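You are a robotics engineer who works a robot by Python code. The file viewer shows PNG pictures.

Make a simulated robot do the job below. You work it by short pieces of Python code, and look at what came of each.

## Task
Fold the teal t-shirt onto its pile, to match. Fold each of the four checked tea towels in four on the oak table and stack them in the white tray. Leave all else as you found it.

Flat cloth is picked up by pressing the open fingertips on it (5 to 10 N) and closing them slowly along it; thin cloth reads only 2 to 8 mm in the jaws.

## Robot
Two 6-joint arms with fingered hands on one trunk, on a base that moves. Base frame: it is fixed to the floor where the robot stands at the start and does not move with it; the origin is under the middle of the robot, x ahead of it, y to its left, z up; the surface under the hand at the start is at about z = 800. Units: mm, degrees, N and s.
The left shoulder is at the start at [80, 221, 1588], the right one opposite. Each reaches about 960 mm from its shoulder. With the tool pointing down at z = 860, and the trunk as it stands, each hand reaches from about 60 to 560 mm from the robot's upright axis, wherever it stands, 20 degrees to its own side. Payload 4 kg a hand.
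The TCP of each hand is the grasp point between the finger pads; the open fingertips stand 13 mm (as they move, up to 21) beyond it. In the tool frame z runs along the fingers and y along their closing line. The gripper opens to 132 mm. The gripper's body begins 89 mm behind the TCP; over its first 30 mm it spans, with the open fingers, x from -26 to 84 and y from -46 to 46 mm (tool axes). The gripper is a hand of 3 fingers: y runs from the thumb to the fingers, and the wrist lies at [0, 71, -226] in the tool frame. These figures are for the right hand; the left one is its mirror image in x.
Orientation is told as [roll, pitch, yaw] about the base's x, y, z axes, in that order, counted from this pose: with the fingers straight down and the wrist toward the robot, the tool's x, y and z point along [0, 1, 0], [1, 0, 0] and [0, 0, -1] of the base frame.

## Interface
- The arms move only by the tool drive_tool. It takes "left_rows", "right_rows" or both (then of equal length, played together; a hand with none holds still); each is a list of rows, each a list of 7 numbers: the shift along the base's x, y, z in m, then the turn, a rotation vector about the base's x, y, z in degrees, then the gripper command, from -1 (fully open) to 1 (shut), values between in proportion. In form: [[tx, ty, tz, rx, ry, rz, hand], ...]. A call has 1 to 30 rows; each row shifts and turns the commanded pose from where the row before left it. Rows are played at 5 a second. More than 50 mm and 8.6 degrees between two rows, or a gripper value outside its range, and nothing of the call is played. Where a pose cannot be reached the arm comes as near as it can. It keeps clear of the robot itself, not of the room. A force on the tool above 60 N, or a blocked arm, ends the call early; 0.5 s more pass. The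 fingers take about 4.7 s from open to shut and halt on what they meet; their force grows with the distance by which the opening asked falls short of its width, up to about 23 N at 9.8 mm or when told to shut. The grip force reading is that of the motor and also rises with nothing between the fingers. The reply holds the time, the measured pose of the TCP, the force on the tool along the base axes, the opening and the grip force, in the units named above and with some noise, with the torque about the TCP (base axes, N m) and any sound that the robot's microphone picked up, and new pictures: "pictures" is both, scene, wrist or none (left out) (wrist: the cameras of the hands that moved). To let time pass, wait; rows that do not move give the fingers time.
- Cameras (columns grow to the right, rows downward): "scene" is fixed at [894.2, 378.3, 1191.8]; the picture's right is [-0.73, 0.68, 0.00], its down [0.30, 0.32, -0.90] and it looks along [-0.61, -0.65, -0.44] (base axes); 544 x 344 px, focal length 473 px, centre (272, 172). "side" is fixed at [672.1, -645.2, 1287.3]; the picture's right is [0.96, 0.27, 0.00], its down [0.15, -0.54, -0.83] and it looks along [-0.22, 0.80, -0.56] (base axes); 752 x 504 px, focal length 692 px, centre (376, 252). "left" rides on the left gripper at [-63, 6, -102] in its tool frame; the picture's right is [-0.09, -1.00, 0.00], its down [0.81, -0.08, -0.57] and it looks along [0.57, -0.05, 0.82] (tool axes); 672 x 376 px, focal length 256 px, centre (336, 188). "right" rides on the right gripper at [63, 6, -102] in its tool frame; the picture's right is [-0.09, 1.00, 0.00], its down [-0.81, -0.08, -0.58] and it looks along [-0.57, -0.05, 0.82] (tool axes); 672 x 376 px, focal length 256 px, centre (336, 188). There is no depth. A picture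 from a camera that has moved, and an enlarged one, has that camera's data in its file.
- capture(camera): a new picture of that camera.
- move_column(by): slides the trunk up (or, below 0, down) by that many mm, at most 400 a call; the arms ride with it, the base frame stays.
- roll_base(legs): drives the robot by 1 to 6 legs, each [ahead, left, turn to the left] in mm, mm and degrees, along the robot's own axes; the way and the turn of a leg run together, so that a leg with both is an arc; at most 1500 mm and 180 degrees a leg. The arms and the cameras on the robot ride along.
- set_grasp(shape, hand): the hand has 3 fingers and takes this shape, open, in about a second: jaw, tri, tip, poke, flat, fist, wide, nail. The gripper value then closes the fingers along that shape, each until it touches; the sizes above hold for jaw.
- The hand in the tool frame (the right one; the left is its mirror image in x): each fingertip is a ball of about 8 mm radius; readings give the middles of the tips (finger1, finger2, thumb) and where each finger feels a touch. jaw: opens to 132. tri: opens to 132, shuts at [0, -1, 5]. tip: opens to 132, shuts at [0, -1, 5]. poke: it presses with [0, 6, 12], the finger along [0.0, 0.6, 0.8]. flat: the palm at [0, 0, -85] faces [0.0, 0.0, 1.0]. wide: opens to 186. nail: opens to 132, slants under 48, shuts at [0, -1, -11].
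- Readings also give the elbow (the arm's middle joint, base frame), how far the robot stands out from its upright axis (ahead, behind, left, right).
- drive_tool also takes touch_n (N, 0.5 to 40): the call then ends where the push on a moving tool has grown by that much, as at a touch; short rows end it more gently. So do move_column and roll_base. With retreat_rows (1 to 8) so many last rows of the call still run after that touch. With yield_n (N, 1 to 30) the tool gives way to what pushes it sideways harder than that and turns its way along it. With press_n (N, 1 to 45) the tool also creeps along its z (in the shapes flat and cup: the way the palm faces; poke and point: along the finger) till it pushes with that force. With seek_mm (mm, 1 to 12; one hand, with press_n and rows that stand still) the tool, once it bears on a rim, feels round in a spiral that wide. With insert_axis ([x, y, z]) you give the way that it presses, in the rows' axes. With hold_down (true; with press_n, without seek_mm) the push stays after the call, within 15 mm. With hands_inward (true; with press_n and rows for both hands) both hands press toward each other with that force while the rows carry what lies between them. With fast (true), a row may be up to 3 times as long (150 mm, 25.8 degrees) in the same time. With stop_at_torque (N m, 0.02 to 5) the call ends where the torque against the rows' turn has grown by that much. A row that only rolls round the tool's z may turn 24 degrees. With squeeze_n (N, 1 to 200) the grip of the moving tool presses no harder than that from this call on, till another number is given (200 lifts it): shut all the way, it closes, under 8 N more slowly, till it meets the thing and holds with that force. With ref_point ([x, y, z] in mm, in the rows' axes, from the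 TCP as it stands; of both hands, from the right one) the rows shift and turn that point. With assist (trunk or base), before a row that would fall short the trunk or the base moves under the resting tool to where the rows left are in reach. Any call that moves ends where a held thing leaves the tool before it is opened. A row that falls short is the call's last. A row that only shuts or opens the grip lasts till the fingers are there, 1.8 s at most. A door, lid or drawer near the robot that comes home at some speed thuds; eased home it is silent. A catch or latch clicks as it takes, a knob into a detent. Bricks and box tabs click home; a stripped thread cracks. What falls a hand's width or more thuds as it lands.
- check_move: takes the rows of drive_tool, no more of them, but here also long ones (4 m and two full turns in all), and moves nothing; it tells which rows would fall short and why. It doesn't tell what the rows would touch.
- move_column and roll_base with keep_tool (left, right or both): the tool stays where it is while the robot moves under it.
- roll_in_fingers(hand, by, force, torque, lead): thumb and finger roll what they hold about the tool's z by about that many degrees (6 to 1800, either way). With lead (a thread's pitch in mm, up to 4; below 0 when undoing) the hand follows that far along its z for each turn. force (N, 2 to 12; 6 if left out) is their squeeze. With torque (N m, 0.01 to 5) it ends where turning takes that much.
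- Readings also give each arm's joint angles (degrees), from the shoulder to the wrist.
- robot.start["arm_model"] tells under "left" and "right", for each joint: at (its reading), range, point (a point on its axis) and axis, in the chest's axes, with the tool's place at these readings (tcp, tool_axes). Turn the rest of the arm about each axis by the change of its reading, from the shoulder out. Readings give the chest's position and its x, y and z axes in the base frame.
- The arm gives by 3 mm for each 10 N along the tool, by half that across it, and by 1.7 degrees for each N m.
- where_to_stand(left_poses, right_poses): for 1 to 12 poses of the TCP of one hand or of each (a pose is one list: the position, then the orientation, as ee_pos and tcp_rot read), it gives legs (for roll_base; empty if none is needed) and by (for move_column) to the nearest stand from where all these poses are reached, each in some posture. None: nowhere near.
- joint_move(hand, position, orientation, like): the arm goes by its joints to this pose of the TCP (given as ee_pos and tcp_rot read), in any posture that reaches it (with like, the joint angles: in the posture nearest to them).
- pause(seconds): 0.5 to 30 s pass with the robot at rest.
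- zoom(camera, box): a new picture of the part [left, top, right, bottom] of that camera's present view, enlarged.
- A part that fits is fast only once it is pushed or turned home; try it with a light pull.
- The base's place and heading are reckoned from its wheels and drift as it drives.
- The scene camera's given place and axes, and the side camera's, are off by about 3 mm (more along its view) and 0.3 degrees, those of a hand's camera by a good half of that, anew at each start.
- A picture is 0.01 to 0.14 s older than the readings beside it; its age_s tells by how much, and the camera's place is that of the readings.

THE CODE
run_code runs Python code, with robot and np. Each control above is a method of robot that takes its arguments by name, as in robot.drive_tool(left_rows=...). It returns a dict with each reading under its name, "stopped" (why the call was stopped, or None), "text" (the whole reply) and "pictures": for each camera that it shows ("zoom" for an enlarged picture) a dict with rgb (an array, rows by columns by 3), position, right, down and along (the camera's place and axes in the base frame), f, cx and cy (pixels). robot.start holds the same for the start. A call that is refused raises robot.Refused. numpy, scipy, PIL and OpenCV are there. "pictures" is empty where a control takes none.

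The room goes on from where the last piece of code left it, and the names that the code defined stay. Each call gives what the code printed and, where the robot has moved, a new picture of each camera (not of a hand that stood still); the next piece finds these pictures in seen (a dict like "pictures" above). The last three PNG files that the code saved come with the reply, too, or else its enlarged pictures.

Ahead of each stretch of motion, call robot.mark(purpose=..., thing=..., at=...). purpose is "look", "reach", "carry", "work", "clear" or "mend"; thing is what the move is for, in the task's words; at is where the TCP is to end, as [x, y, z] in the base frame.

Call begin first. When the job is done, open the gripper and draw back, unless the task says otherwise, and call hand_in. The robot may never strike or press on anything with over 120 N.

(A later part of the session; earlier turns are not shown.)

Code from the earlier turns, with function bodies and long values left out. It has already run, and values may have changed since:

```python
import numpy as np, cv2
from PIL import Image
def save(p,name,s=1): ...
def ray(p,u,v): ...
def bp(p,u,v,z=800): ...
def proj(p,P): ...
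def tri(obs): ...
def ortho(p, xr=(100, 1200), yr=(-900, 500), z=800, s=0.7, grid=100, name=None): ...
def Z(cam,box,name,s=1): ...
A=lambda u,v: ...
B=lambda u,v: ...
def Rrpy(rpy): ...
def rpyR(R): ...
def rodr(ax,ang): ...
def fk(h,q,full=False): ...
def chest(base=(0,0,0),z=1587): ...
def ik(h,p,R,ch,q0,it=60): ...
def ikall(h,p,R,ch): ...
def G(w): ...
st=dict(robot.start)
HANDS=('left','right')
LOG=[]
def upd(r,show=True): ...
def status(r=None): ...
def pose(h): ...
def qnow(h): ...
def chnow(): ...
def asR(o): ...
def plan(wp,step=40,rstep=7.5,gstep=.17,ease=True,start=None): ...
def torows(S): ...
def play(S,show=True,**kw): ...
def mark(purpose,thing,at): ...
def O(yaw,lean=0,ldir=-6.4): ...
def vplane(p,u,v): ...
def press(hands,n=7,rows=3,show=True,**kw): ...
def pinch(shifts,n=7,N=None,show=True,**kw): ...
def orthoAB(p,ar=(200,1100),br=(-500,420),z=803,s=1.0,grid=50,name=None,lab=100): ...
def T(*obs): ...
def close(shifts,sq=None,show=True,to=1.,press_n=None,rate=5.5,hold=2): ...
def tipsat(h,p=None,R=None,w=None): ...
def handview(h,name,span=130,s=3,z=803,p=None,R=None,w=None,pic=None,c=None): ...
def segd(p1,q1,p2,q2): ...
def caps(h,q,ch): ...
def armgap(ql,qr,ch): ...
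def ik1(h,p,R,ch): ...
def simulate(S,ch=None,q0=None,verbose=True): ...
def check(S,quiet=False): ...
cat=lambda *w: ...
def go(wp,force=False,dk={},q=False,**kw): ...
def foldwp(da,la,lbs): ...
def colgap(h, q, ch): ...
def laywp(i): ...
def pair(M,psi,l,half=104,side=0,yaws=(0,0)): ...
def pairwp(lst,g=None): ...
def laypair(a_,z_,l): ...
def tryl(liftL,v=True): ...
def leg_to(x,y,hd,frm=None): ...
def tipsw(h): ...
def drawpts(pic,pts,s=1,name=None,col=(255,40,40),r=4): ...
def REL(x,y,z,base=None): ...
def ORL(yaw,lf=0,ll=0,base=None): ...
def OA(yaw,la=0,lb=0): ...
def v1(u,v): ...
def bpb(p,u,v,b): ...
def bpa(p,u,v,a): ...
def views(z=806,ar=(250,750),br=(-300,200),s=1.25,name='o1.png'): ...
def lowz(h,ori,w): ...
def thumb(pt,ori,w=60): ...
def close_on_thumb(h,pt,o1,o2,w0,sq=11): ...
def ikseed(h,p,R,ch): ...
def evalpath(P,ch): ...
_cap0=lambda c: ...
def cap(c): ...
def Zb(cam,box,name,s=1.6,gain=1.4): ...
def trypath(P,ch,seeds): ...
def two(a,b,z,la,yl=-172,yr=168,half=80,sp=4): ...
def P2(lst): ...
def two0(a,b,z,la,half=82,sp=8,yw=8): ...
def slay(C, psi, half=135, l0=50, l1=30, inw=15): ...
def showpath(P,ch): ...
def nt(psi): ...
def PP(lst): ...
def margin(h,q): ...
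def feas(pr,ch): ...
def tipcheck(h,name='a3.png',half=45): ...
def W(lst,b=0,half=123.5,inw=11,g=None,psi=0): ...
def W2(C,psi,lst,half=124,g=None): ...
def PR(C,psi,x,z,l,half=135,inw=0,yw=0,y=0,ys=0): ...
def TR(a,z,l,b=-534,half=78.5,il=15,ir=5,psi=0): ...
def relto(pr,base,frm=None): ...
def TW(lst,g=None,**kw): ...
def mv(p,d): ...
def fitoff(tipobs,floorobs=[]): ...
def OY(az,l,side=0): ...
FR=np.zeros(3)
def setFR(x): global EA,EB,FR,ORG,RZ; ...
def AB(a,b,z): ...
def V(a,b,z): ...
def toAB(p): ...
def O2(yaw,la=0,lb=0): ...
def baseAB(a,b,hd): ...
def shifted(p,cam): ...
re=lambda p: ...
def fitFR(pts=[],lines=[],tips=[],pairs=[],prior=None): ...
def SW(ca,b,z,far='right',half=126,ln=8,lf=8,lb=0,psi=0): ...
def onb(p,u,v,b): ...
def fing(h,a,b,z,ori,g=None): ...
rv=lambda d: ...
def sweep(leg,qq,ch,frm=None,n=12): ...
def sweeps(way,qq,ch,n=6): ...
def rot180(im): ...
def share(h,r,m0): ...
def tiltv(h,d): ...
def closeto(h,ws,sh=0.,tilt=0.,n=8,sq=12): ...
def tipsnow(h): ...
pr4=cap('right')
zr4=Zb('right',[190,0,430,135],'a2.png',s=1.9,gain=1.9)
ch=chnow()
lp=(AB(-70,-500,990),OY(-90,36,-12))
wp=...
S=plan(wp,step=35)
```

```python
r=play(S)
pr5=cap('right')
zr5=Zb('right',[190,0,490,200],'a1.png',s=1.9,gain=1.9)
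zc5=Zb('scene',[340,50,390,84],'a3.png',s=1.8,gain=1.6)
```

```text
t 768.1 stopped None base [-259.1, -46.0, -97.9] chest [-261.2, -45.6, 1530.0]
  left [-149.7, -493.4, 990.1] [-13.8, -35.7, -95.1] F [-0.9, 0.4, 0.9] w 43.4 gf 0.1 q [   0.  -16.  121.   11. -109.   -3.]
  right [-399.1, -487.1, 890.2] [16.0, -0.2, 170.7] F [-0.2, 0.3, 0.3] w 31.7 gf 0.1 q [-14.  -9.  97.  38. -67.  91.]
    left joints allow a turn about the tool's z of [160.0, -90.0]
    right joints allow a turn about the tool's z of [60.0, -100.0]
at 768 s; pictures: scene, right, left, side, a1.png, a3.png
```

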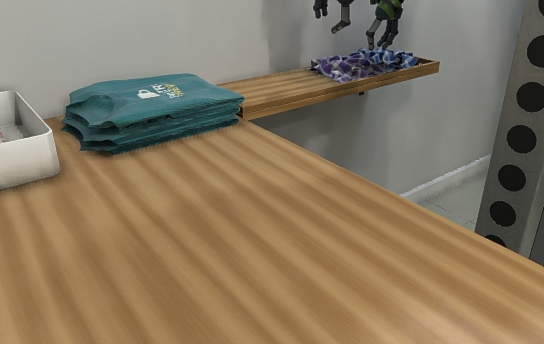

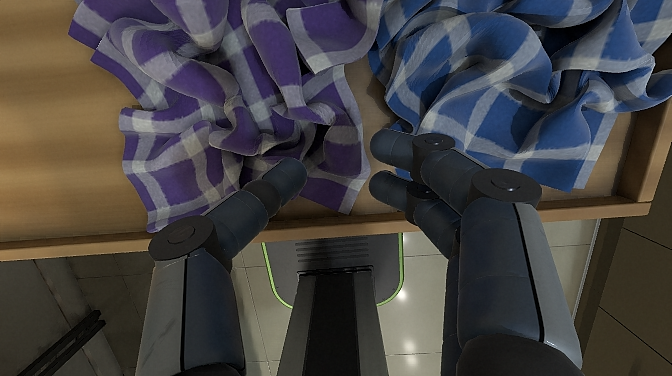

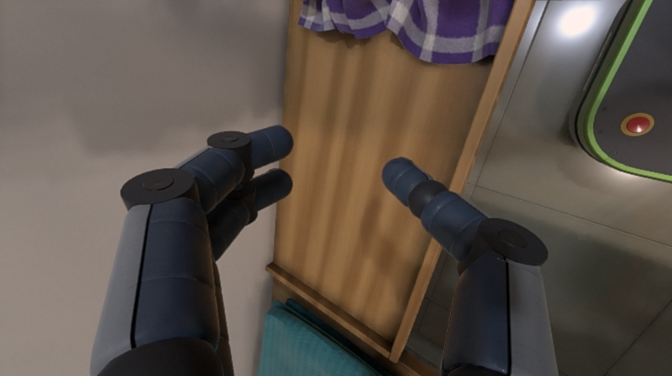

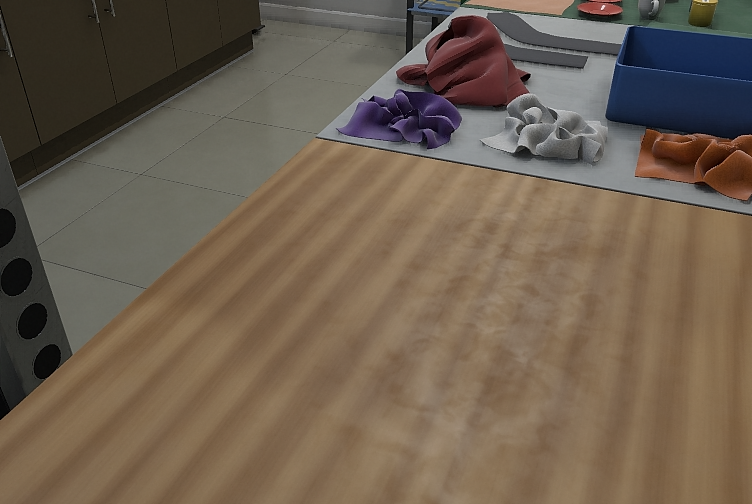

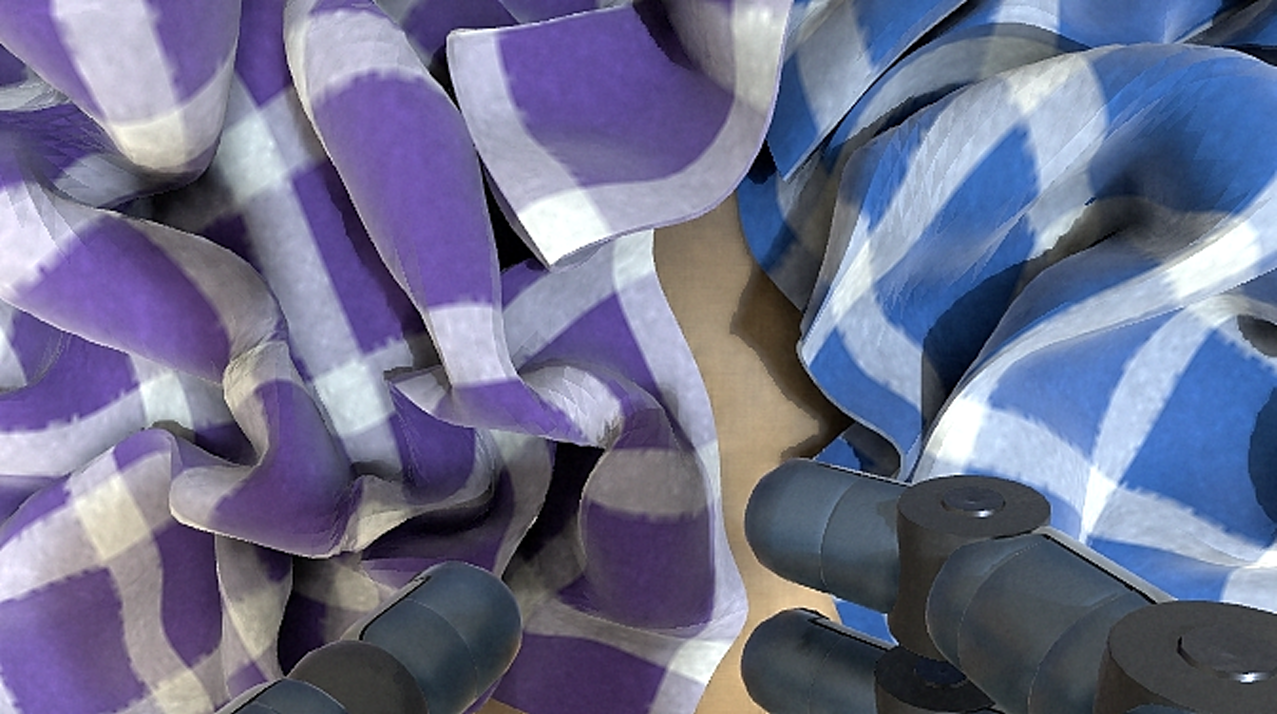

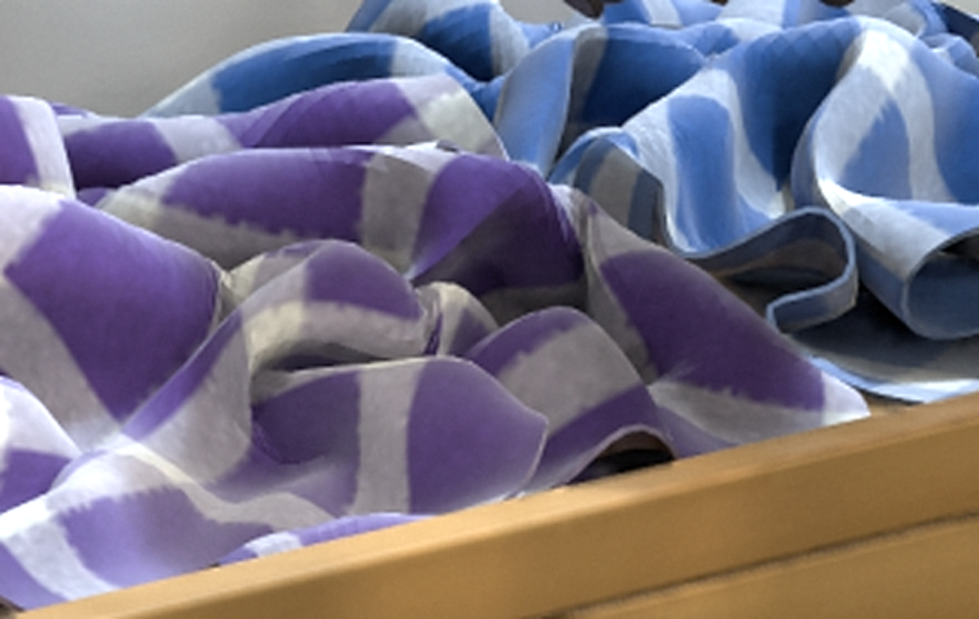

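```python
zr4=re(zr4)
for n,a,b,c in [('crest S2 front',(512,367),(583,503),(618,252)),('crest back',(568,392),(606,450),(582,205)),('edge bulge',(350,585),(746,605),(828,376)),('S1 at edge',(272,520),(703,660),(845,405)),('S1 inner',(340,335),(552,598),(655,380))]:
    print(n,T((zr4,*a),(zr5,*b)),T((zr4,*a),(zr5,*b),(zc5,*c))[0])
print(T((zr4,100,500),(pr5,350,213)))
Image.fromarray(np.hstack([orthoAB(p,z=825,ar=(-390,-240),br=(-620,-460),s=4,lab=50) for p in (pr4,pr5)])).save('a1.png')
```

```text
crest S2 front (array([-313.2, -543.1,  838.3]), [(-4.2, -14.1), (12.1, -3.2)]) [-312.5 -543.5  832.5]
crest back (array([-318.1, -552.2,  838.9]), [(-4.0, -12.7), (11.5, -3.3)]) [-317.1 -553.4  837.2]
edge bulge (array([-344. , -513.9,  810.3]), [(-4.9, -10.0), (8.5, -2.6)]) [-343.  -515.1  810.7]
S1 at edge (array([-332.6, -502.6,  813.3]), [(-1.8, -4.0), (3.2, -0.9)]) [-331.9 -503.1  810.2]
S1 inner (array([-302.8, -520.7,  817.7]), [(-3.9, -13.0), (9.6, -2.3)]) [-302.  -521.1  815.3]
(array([-325.1, -476.3,  807.6]), [(-3.6, -7.8), (1.5, -0.4)])
at 768 s; pictures: a1.png
```

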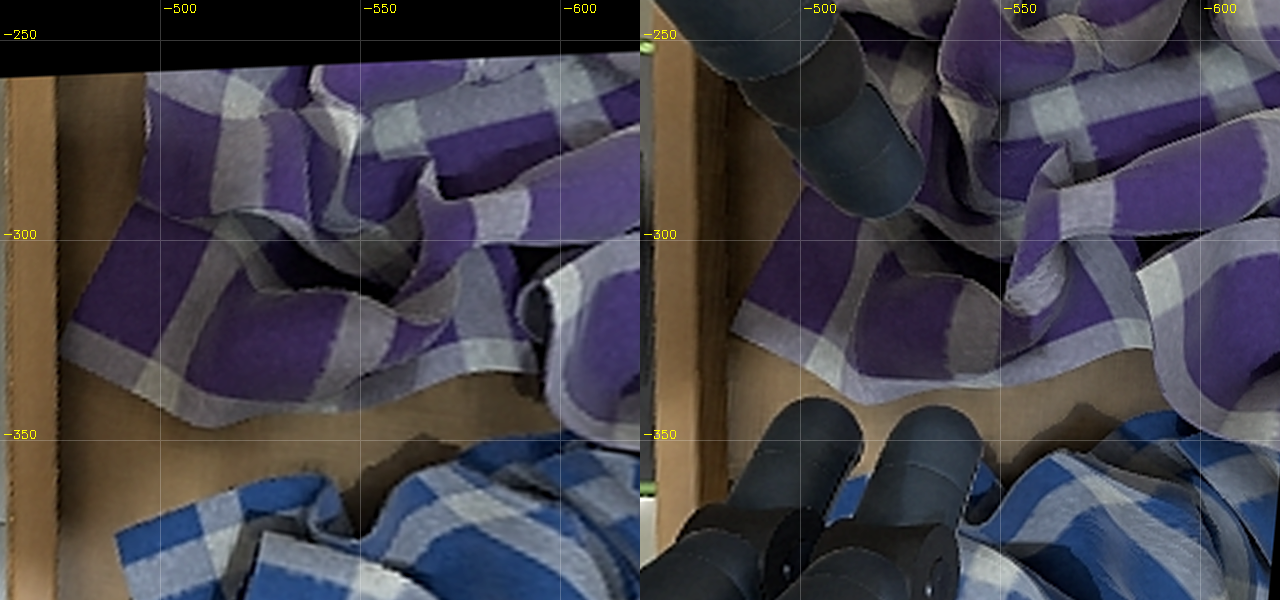

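```python
o=OA(-184,0,-3)
r=go({'right':[(AB(-324,-533,850),OA(-183,0,-8),G(31)),(AB(-324,-533,818),o,G(31))]},step=16,q=True)
Image.fromarray(np.clip(cap('right')['rgb']*1.7,0,255).astype(np.uint8)).save('a2.png')
if abs(st['right_force'][2])<6:
    r=close({'right':[0,0,0]},sq=12)
a=Zb('right',[200,40,480,260],'a1.png',s=1.5,gain=1.9)
```

```text
t 770.4 stopped None base [-259.1, -46.0, -97.9] chest [-261.2, -45.9, 1530.0]
  left [-149.8, -493.1, 990.2] [-13.8, -35.7, -95.1] F [-0.5, 0.4, 1.2] w 43.4 gf 0.1 q [   0.  -16.  121.   11. -109.   -3.]
  right [-404.8, -485.0, 817.6] [2.9, 0.1, 166.7] F [-0.5, 0.3, 0.2] w 32.0 gf 0.0 q [-11.   0.  77.  41. -68.  92.]
    right joints allow a turn about the tool's z of [60.0, -290.0]
t 772.9 stopped None base [-259.1, -46.0, -97.9] chest [-261.2, -45.9, 1530.0]
  left [-149.8, -493.1, 990.2] [-13.8, -35.7, -95.1] F [-0.8, 0.2, 1.3] w 43.4 gf 0.1 q [   0.  -16.  121.   11. -109.   -3.]
  right [-404.9, -485.2, 817.4] [2.9, 0.1, 166.7] F [-0.3, -0.4, 0.2] w 10.6 gf 11.5 q [-11.   0.  77.  41. -68.  92.]
    left_mean force [-0.67, 0.24, 1.19]
    right_mean force [-0.46, -0.16, 0.11]
    right joints allow a turn about the tool's z of [60.0, -290.0]
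  tips right [[12.1, 8.9, 3.0], [-11.7, 8.5, 2.8], [0.4, -6.3, 1.0]]
at 773 s; pictures: scene, right, side, a2.png, a1.png
```

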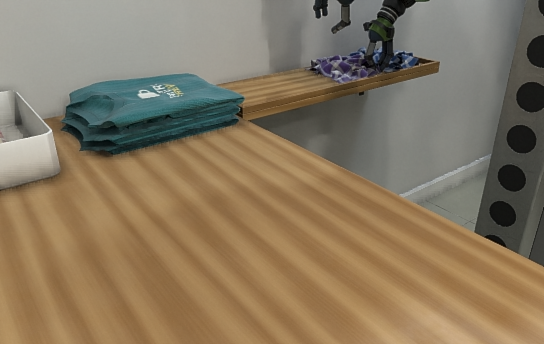

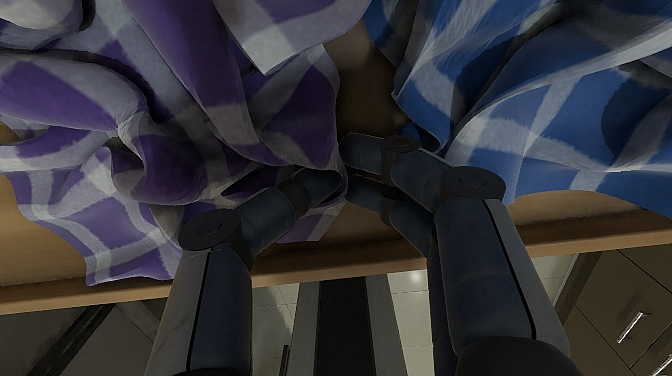

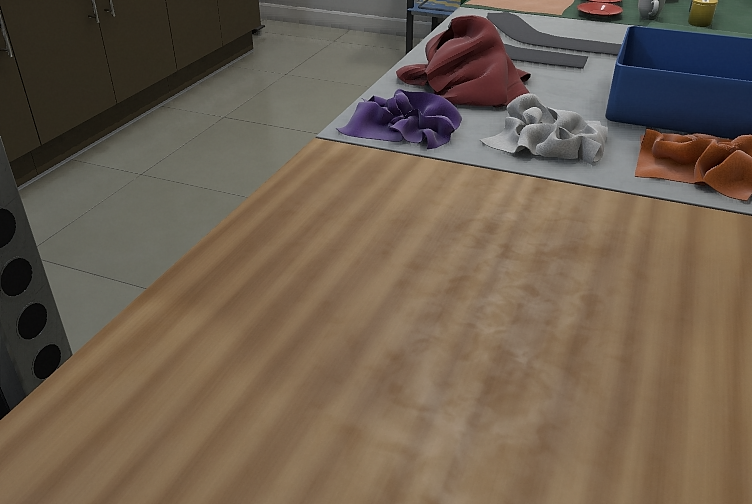

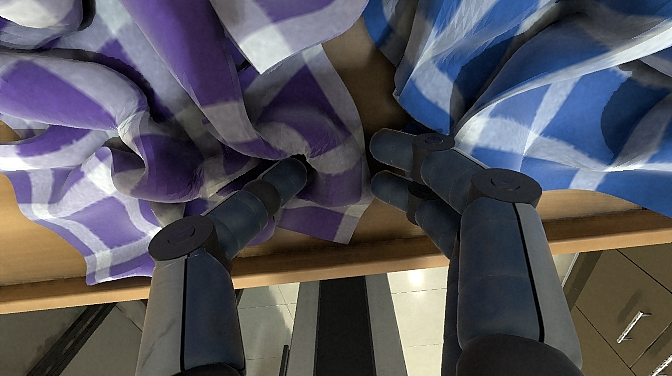

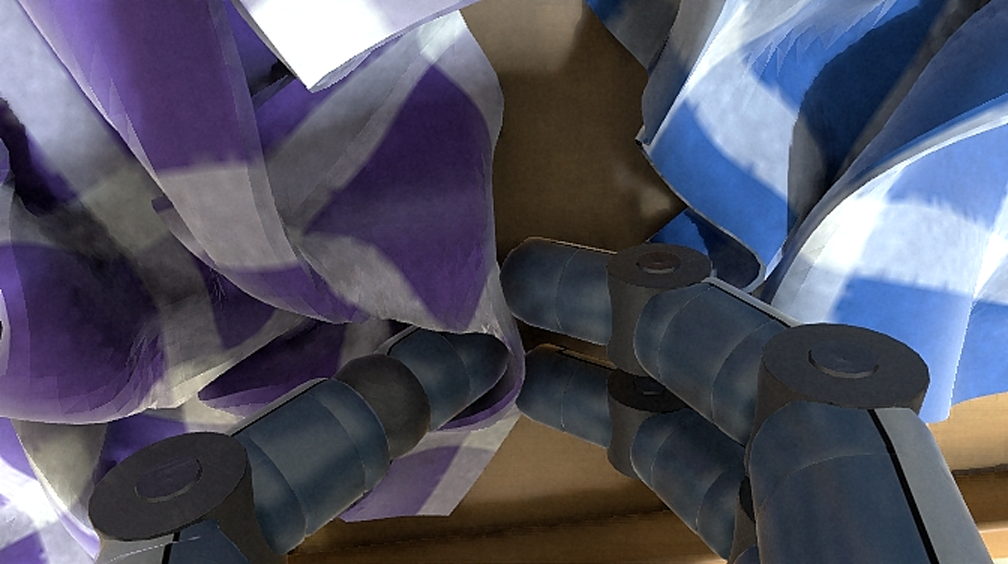

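```python
for L in LOG:
    t=L.get('t',0)
    if 160<t<178 or 562<t<626:
        b=L['robot x, y, heading']; Rz=rodr([0,0,1],-np.radians(b[2])); s='%.0f ch%.0f'%(t,L['chest position'][2])
        for h in HANDS:
            p=Rz@(np.array(L[h+'_ee_pos'])-[b[0],b[1],0]); R=Rz@asR(L[h+'_tcp_rot'])
            s+=' | %s z%s y%s w%.0f'%(p.round().astype(int),R[:,2].round(2),R[:,1].round(2),L[h+'_gripper_width'])
        print(s)
```

```text
162 ch1528 | [447  90 823] z[-0.  0. -1.] y[ 0.1 -1.  -0. ] w35 | [ 427 -114  878] z[ 0.1  0.6 -0.8] y[0.2 0.8 0.6] w6
165 ch1528 | [447  89 825] z[-0.  0. -1.] y[ 0.1 -1.  -0. ] w11 | [ 427 -115  878] z[ 0.1  0.6 -0.8] y[0.2 0.8 0.6] w6
167 ch1587 | [446  90 883] z[-0.  0. -1.] y[ 0.1 -1.  -0. ] w5 | [ 427 -114  937] z[ 0.1  0.6 -0.8] y[0.2 0.8 0.6] w6
171 ch1587 | [ 468   80 1215] z[ 0.8 -0.3 -0.5] y[ 0.1 -0.7  0.7] w5 | [ 463 -125 1216] z[ 0.8  0.3 -0.5] y[0.2 0.7 0.7] w6
173 ch1587 | [ 487   78 1280] z[ 0.8 -0.3 -0.4] y[ 0.1 -0.7  0.7] w5 | [ 483 -125 1280] z[ 0.8  0.3 -0.4] y[0.1 0.7 0.7] w6
177 ch1587 | [ 486   87 1280] z[ 0.8 -0.3 -0.4] y[ 0.1 -0.7  0.7] w5 | [ 483 -117 1280] z[ 0.8  0.3 -0.4] y[0.1 0.7 0.7] w6
564 ch1587 | [ 397   71 1120] z[ 0.8 -0.1 -0.6] y[ 0.5 -0.3  0.8] w3 | [335 -93 916] z[ 0.6  0.1 -0.8] y[ 0.7 -0.5  0.5] w42
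568 ch1587 | [ 546  -30 1355] z[ 0.5 -0.  -0.8] y[-0.1  1.  -0.1] w3 | [ 420  -90 1079] z[ 0.8  0.1 -0.5] y[ 0.2 -1.   0.1] w47
573 ch1587 | [ 551  -27 1354] z[ 0.5  0.  -0.8] y[-0.1  1.  -0.1] w3 | [ 425  -88 1079] z[ 0.8  0.1 -0.5] y[ 0.2 -1.   0.1] w47
573 ch1587 | [ 550  -27 1354] z[ 0.5  0.  -0.8] y[-0.1  1.  -0.1] w3 | [ 424  -89 1079] z[ 0.8  0.1 -0.5] y[ 0.2 -1.   0.1] w47
583 ch1587 | [ 551   -1 1290] z[ 0.9  0.  -0.5] y[ 0. -1. -0.] w3 | [ 398  -74 1050] z[ 0.8  0.1 -0.6] y[ 0.2 -1.   0.1] w47
583 ch1587 | [ 551   -1 1290] z[ 0.9  0.  -0.5] y[ 0. -1. -0.] w3 | [ 397  -74 1050] z[ 0.8  0.1 -0.6] y[ 0.2 -1.   0.1] w47
588 ch1587 | [ 550    2 1295] z[ 0.9 -0.  -0.3] y[ 0.3 -0.4  0.9] w2 | [ 516 -153 1094] z[ 0.6  0.7 -0.4] y[ 0.8 -0.5  0.3] w35
588 ch1587 | [ 551    1 1295] z[ 0.9 -0.  -0.3] y[ 0.3 -0.4  0.9] w2 | [ 516 -153 1094] z[ 0.6  0.7 -0.4] y[ 0.8 -0.5  0.3] w35
594 ch1587 | [ 543   11 1316] z[ 0.4 -0.  -0.9] y[-0.9 -0.4 -0.3] w2 | [ 516 -178  990] z[ 0.4  0.7 -0.5] y[ 0.9 -0.2  0.4] w35
594 ch1587 | [ 543   10 1315] z[ 0.4 -0.  -0.9] y[-0.9 -0.4 -0.3] w2 | [ 516 -178  990] z[ 0.4  0.7 -0.5] y[ 0.9 -0.2  0.4] w35
599 ch1587 | [ 543   11 1315] z[ 0.4 -0.  -0.9] y[-0.9 -0.4 -0.3] w2 | [534 -70 987] z[ 0.3  0.8 -0.5] y[ 0.9 -0.2  0.2] w25
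601 ch1587 | [ 544   11 1315] z[ 0.4 -0.  -0.9] y[-0.9 -0.4 -0.3] w2 | [547 -50 981] z[ 0.3  0.8 -0.5] y[ 0.9 -0.2  0.2] w32
604 ch1587 | [ 544   11 1315] z[ 0.4 -0.  -0.9] y[-0.9 -0.4 -0.3] w2 | [544 -55 984] z[ 0.3  0.8 -0.5] y[ 0.9 -0.2  0.2] w0
606 ch1587 | [ 543   11 1315] z[ 0.4 -0.  -0.9] y[-0.9 -0.4 -0.3] w2 | [544 -55 984] z[ 0.3  0.8 -0.5] y[ 0.9 -0.2  0.2] w0
610 ch1587 | [490 208 960] z[ 0.1 -0.1 -1. ] y[-1.  -0.2 -0.1] w2 | [ 487 -155  960] z[ 0.7  0.2 -0.7] y[ 0.7 -0.1  0.7] w0
615 ch1587 | [470 178 906] z[ 0.3 -0.  -1. ] y[ 0.9 -0.2  0.3] w3 | [ 483 -154  935] z[ 0.7  0.2 -0.7] y[ 0.8 -0.1  0.7] w0
619 ch1587 | [484 204 935] z[ 0.1 -0.1 -1. ] y[-0.8  0.7 -0.1] w3 | [ 482 -157  935] z[ 0.7  0.2 -0.7] y[ 0.7 -0.1  0.7] w0
621 ch1587 | [545 212 850] z[ 0.1 -0.1 -1. ] y[-0.9  0.3 -0.1] w3 | [ 541 -162  850] z[ 0.5  0.2 -0.8] y[ 0.9 -0.1  0.5] w0
625 ch1587 | [542 211 851] z[ 0.1 -0.1 -1. ] y[-0.9  0.3 -0.1] w3 | [ 539 -164  851] z[ 0.5  0.2 -0.8] y[ 0.9 -0.1  0.5] w0
at 773 s; pictures: none, as the robot has not moved
```

```python
def RP(x,y,z,yaw,lx=0,ly=0,base=None):
    """pose given in the robot's own frame"""
    b=base or st['robot x, y, heading']; Rz=rodr([0,0,1],np.radians(b[2]))
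    R=asR(O(yaw,np.hypot(lx,ly),np.degrees(np.arctan2(ly,lx))))
    return (Rz@np.array([x,y,z],float)+[b[0],b[1],0],Rz@R)
def toR(p):
    b=st['robot x, y, heading']; return rodr([0,0,1],-np.radians(b[2]))@(np.array(p,float)-[b[0],b[1],0])
print(toR(pose('right')[0]),toR(pose('left')[0])); print(RP(0,0,0,-90,30,0,base=(0,0,0))[1].round(2))
mark('carry','purple tea towel',RP(545,-5,1350,-90,38,0)[0])
r=go({'right':[(AB(-322,-533,850),OA(-184,0,-6),None)]},step=16,q=True)
upd(robot.move_column(by=57))
wp={'right':[RP(465,-10,1020,-89,18,0)+(None,),RP(500,-5,1190,-89,32,0)+(None,),RP(540,-5,1350,-90,40,0)+(None,)],
    'left':[RP(425,190,1050,5,36,-18)+(None,),RP(450,205,1060,8,30,-35)+(None,),RP(480,200,1070,8,25,-50)+(G(44),)]}
S=plan(wp,step=40); simulate(S); check(S)
```

```text
[455.1 -84.1 817.4] [427.8 169.7 990.2]
[[ 0.9  0.   0.5]
 [ 0.  -1.   0. ]
 [ 0.5  0.  -0.9]]
t 774.2 stopped None base [-259.1, -46.0, -97.9] chest [-261.3, -45.8, 1530.0]
  left [-149.9, -493.1, 990.2] [-13.8, -35.7, -95.1] F [-0.8, 0.0, 1.3] w 43.4 gf 0.1 q [   0.  -16.  121.   11. -109.   -3.]
  right [-402.7, -484.7, 849.2] [6.0, 0.5, 166.5] F [-0.3, 0.0, -0.5] w 9.2 gf 12.2 q [-12.  -3.  86.  40. -69.  95.]
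    right joints allow a turn about the tool's z of [50.0, -290.0]
t 775.5 stopped None base [-259.1, -46.0, -97.9] chest [-261.2, -45.9, 1586.8]
  left [-149.1, -492.8, 1046.9] [-13.8, -35.7, -95.1] F [-0.2, 0.5, 1.1] w 43.4 gf 0.1 q [   1.  -16.  121.   11. -109.   -3.]
  right [-403.1, -484.8, 905.7] [6.0, 0.5, 166.4] F [-0.6, -0.4, -0.5] w 9.2 gf 12.0 q [-12.  -3.  86.  40. -69.  95.]
right n 13 maxerr 0.0@0 qmin [-26.  -5.  85.  23. -99.  95.] qmax [-12.  18. 133.  40. -68. 114.] dq 6 elbow z 1210
left n 13 maxerr 50.1@13 qmin [   1.  -15.   95.   11. -115.  -16.] qmax [  22.   -2.  120.   46. -109.   -3.] dq 4 elbow z 1210
  arm gap 110@4
left hand would fall short: row 6, 7, 8, 9, 10, 11, 12 (row 6: joint 5 at its end (1 is at the shoulder); short by 6.0 mm and 3.0 degrees; no clear posture reaches the last pose from here; it does with the base 0.0 mm ahead and 200.0 to the left; it does with the tool turned by [-10.0, -17.0, 22.0] degrees about the base axes; with assist the robot looks for a place from which the rows are in reach)
at 776 s; pictures: scene, right, left, side
```

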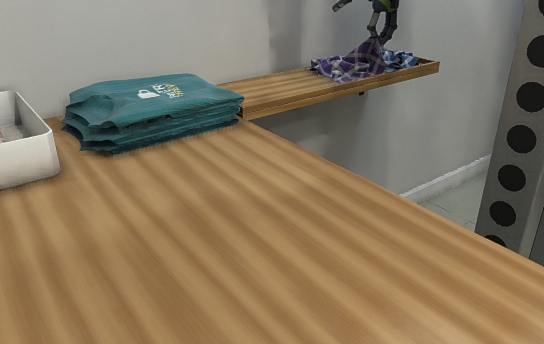

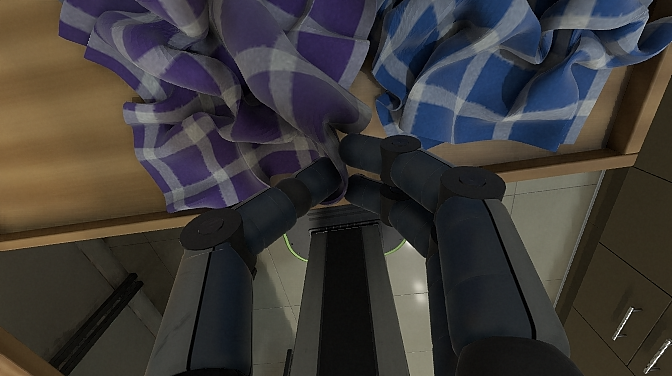

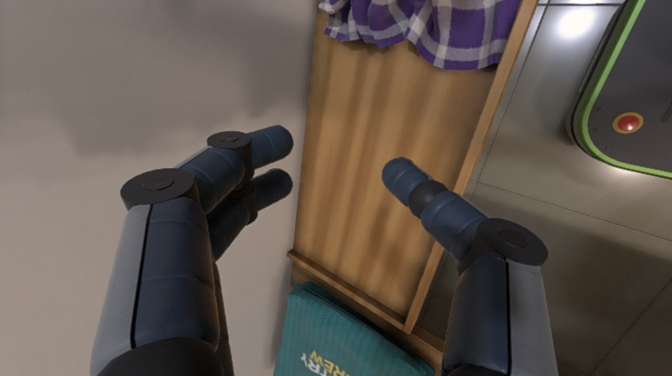

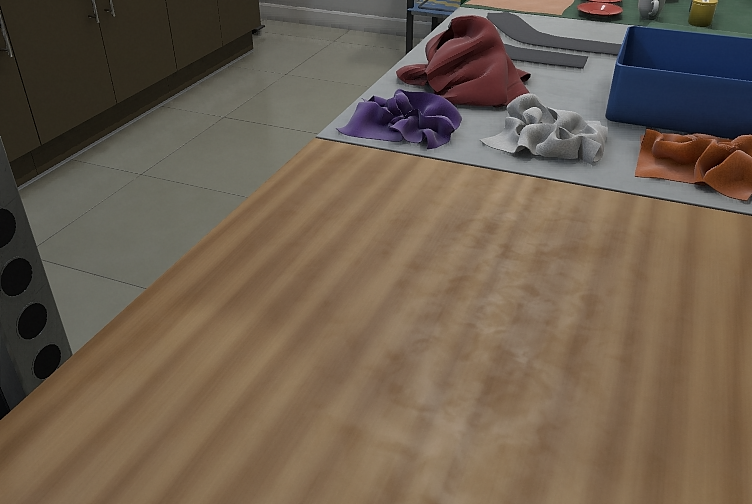

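```python
r=go({'right':wp['right']},step=40,q=True)
zc=Zb('scene',[290,0,450,100],'a1.png',s=1.6,gain=1.5)
Image.fromarray(np.clip(np.hstack([cap('left')['rgb'],cap('right')['rgb']])*1.5,0,255).astype(np.uint8)).save('a2.png')
```

```text
t 779.1 stopped None base [-259.1, -46.0, -97.9] chest [-260.8, -46.4, 1586.9]
  left [-148.7, -492.6, 1047.3] [-13.8, -35.7, -95.1] F [-0.4, 0.6, 1.2] w 43.4 gf 0.0 q [   1.  -16.  121.   11. -109.   -3.]
  right [-338.5, -580.4, 1350.8] [40.0, 0.0, 172.2] F [0.6, 0.5, -1.1] w 8.3 gf 12.0 q [ -25.   18.  134.   22. -100.  114.]
    right joints allow a turn about the tool's z of [60.0, -20.0]
at 780 s; pictures: scene, right, side, a1.png, a2.png
```

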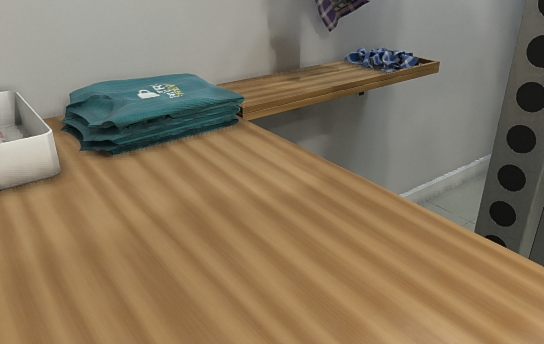

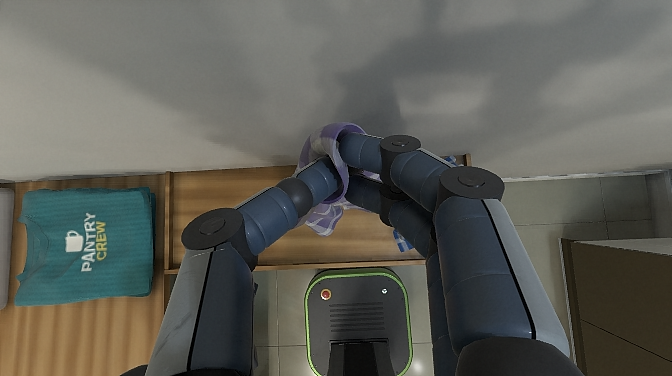

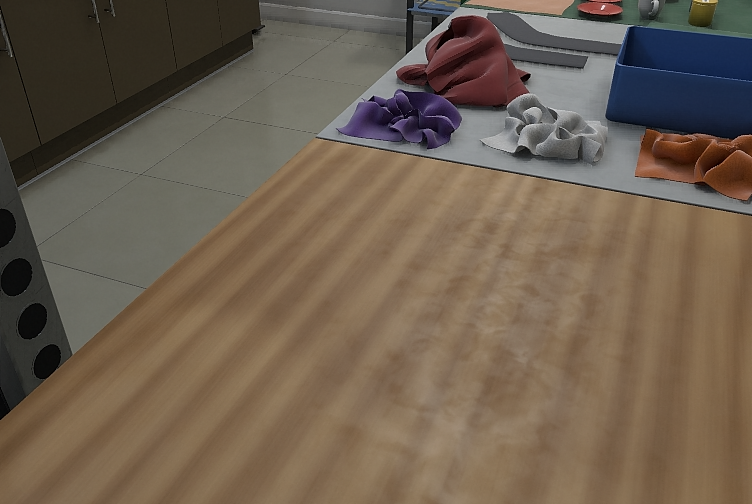

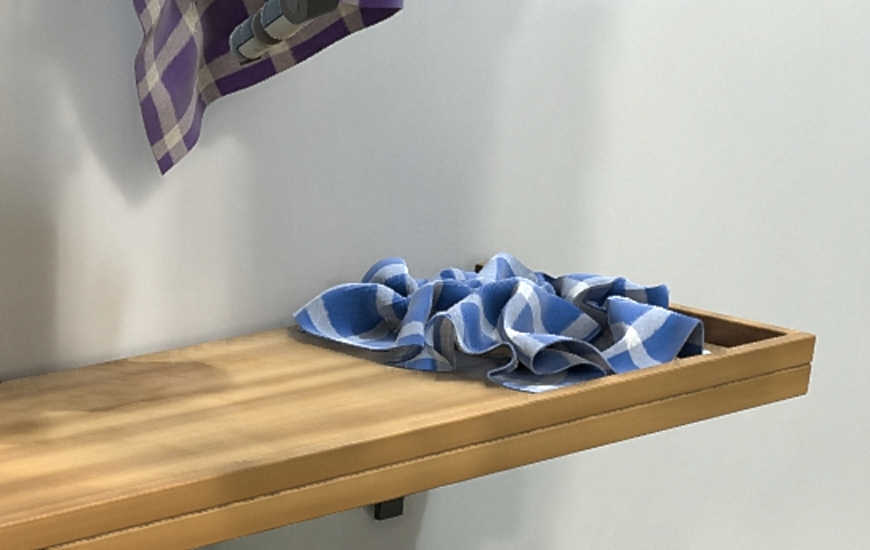

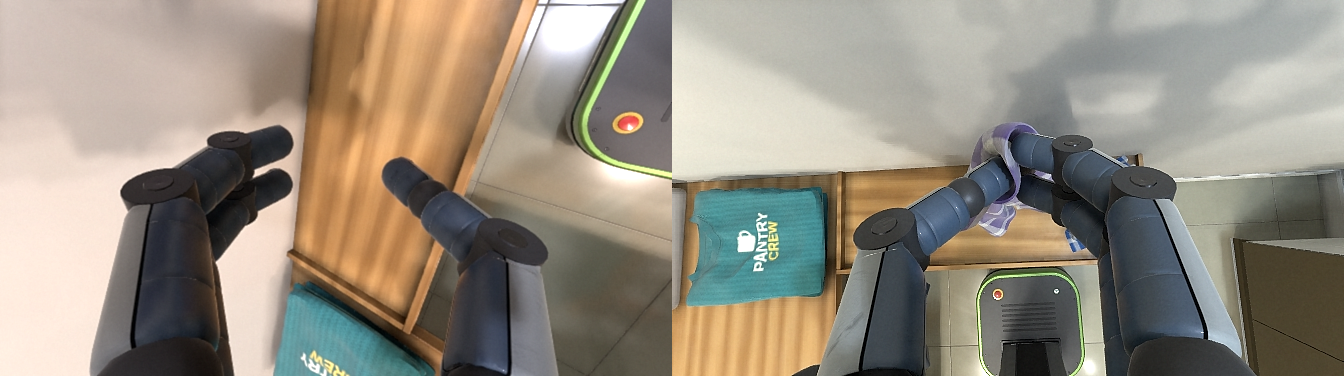

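```python
S0=baseAB(-330,-30,-6.4); ch=chnow(); qq={h:qnow(h) for h in HANDS}
legs=sweeps([S0],qq,ch); print(legs)
mark('carry','purple tea towel',RP(540,-5,1350,-90,40,0,base=S0)[0])
r=upd(robot.roll_base(legs=legs)); print([l for l in r['text'].split('\n') if 'cut' in l or 'bump' in l or 'sound' in l])
upd(robot.pause(seconds=1.0),False)
ps=cap('side'); pc=cap('scene')
Image.fromarray(np.clip(np.hstack([cap('left')['rgb'],cap('right')['rgb']])*1.3,0,255).astype(np.uint8)).save('a2.png')
```

```text
(-252.0, -77.0) -98 min b -621
(-258.0, -61.0) -83 min b -590
(-268.0, -48.0) -68 min b -533
(-281.0, -38.0) -54 min b -450
(-297.0, -31.0) -39 min b -364
(-313.0, -28.0) -24 min b -318
(-330.0, -30.0) -9 min b -307
[[-98.05831797089164, -23.15891064392956, 88.48170377521944]]
t 783.8 stopped None base [-333.1, 10.3, -9.0] chest [-328.8, 15.6, 1586.9]
  left [119.8, 119.9, 1047.1] [-13.8, -35.7, -6.0] F [-0.7, -0.2, 1.7] w 43.4 gf 0.2 q [   1.  -16.  121.   11. -109.   -3.]
  right [204.1, -70.7, 1350.9] [40.0, -0.1, -98.7] F [-0.6, 1.2, -0.2] w 6.1 gf 12.2 q [ -25.   18.  134.   22. -100.  114.]
[]
at 785 s; pictures: scene, right, left, side, a2.png
```

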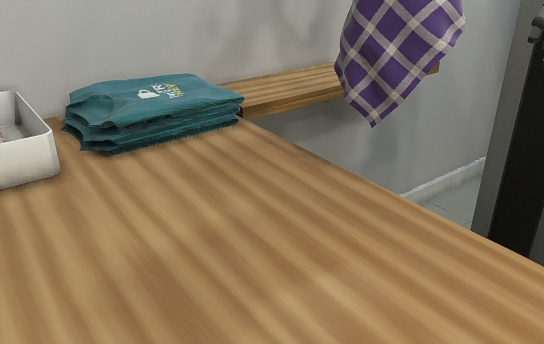

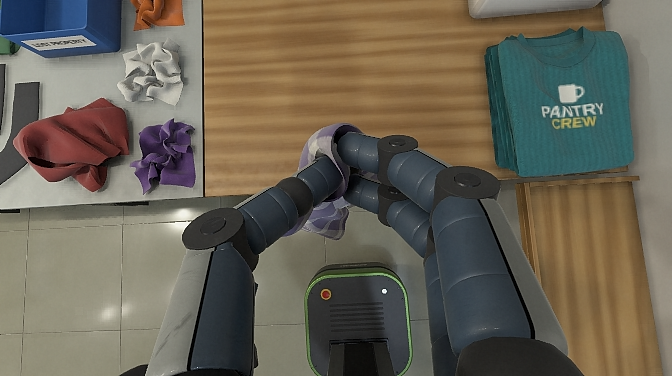

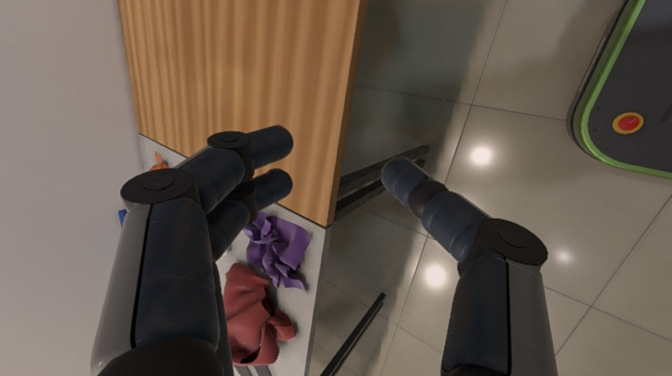

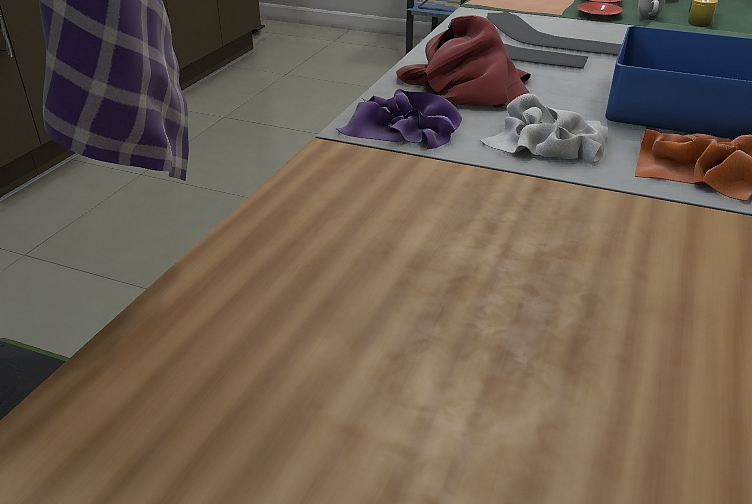

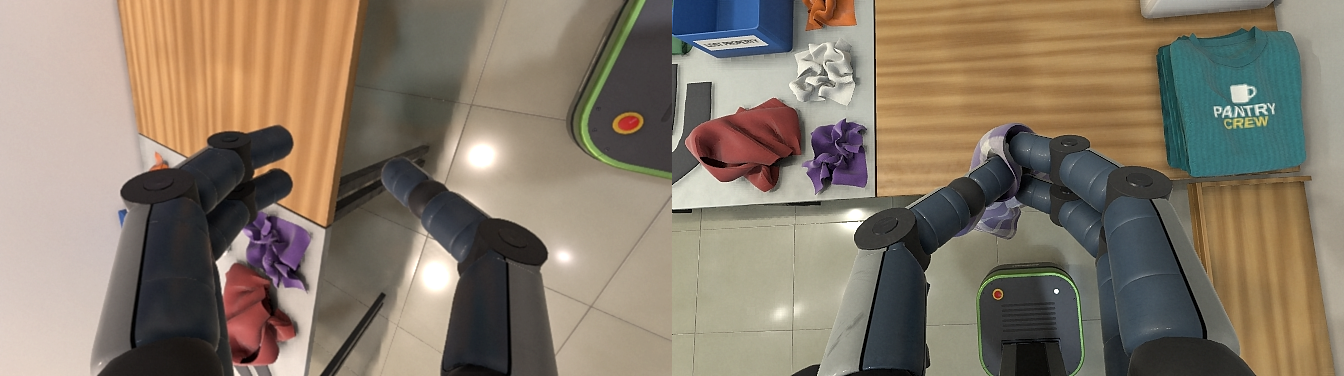

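```python
pl=cap('left'); pr=cap('right')
zl=Zb('left',[290,190,380,260],'a3.png',s=1,gain=1.3); zr=Zb('right',[165,165,255,225],'a4.png',s=1,gain=1.3)
Image.fromarray(np.hstack([np.array(Image.open('a3.png')),np.array(Image.open('a4.png'))])).save('a3.png')
zs=Zb('side',[0,0,270,190],'a1.png',s=1.3,gain=2.0); zc=Zb('scene',[320,0,544,140],'a2.png',s=1.7,gain=1.3)
```

```text
at 788 s; pictures: a3.png, a1.png, a2.png
```

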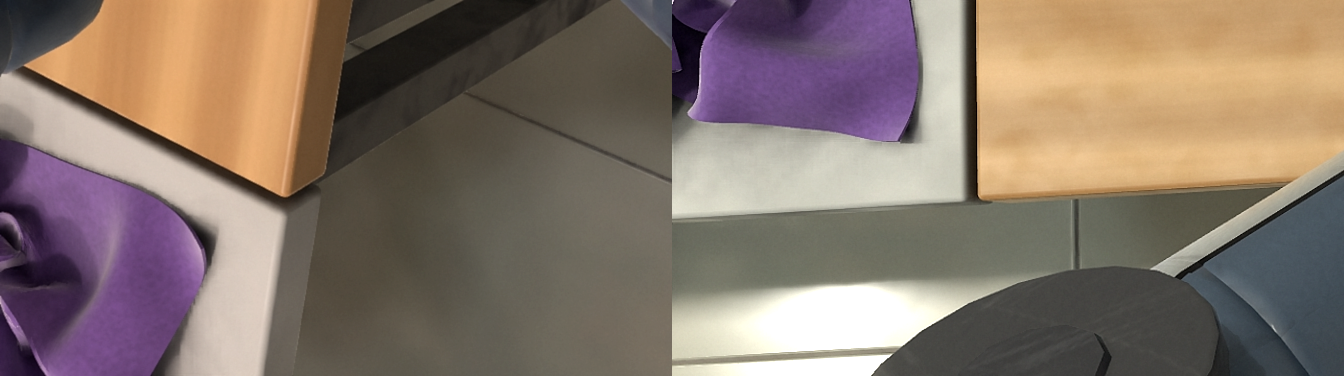

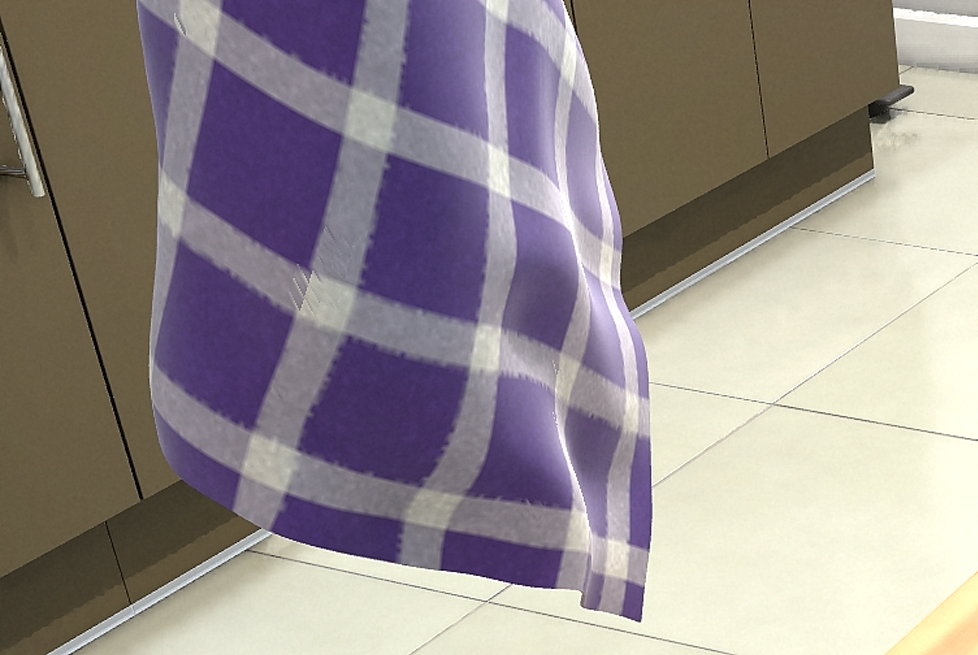

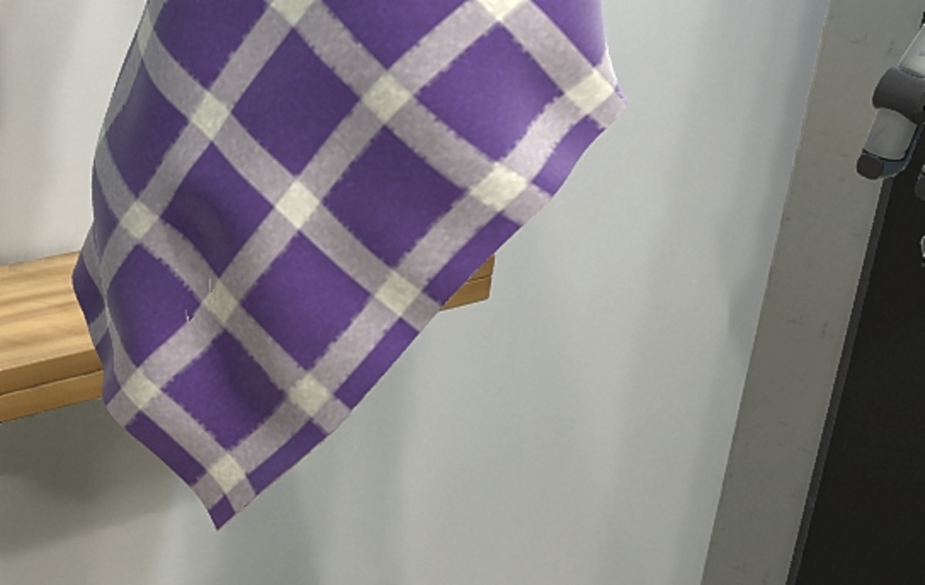

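```python
fitFR(pts=[(zl,(287,196),(258,366,802)),(zr,(978-672,200),(258,366,802))],lines=[(zl,(316,0),802,'a',258),(zr,(1280-672,183),802,'a',258),(zr,(976-672,0),802,'b',366),(pr,(202,0),802,'b',366),(pl,(139,132),802,'b',366)],prior=.5)
zr2=Zb('right',[270,110,400,250],'a1.png',s=1.8,gain=1.7)
print(toAB(pose('right')[0]),toAB([*st['robot x, y, heading'][:2],0]),st['robot x, y, heading'][2]-FR[2])
zs=re(zs); zc=re(zc); print('LB',T((zs,641,621),(zc,218,528)))
```

```text
FR [ -9.4 -17.6  -3.1] res [ 2.6  1.  -2.2 -0.6  2.5 -2.9 -1.   0.8 -0.2]
[ 218.8  -17.2 1350.9] [-323.9  -26.     0. ] -5.978009944859732
LB (array([282.8,  -5.5, 914.8]), [(0.1, 0.3), (0.2, -0.2)])
at 788 s; pictures: a1.png
```

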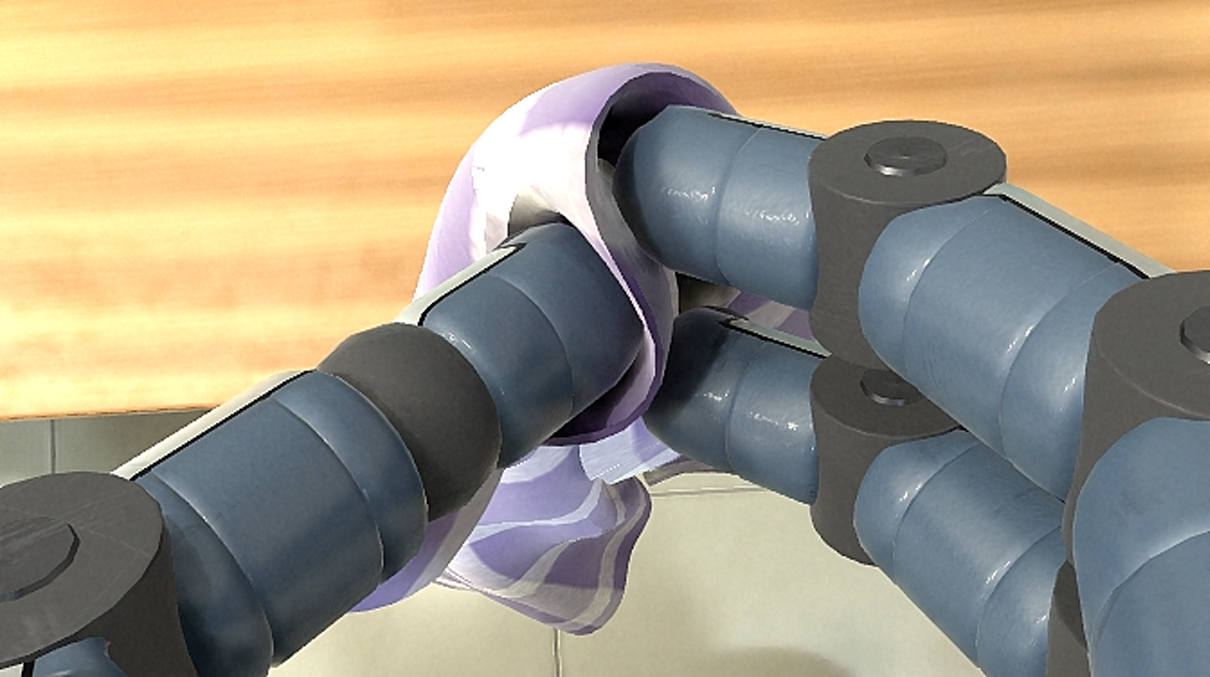

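```python
print({h:[(j['at'],j['range']) for j in robot.start['arm_model'][h]['joints']] if 'joints' in robot.start['arm_model'][h] else robot.start['arm_model'][h].keys() for h in ('right',)})
for yw,l,z in ((-150,30,1290),(-180,28,1290),(-200,26,1290),(-180,35,1290)):
    S=plan({'right':[RP(542,-5,z,yw,l,0)+(None,)]},step=40); print(yw,l); simulate(S)
```

```text
{'right': dict_keys(['at', 'range', 'point', 'axis', 'slides', 'tcp', 'tool_axes'])}
-150 30
right n 10 maxerr 0.2@1 qmin [ -30.    8.  131.  -10. -100.  114.] qmax [-25.  18. 133.  23. -72. 171.] dq 7 elbow z 1222
  arm gap 175@0
-180 28
right n 14 maxerr 96.1@14 qmin [ -32.    9.  131.  -13. -100.  114.] qmax [-25.  18. 134.  23. -73. 172.] dq 8 elbow z 1223
  arm gap 175@0
-200 26
right n 16 maxerr 170.0@16 qmin [ -37.   11.  130.  -36. -100.  114.] qmax [-25.  18. 134.  23. -76. 172.] dq 20 elbow z 1227
  arm gap 174@16
-180 35
right n 14 maxerr 94.3@14 qmin [ -33.    2.  133.  -14. -100.  114.] qmax [-22.  18. 134.  23. -59. 172.] dq 8 elbow z 1214
  arm gap 175@0
at 788 s; pictures: none, as the robot has not moved
```

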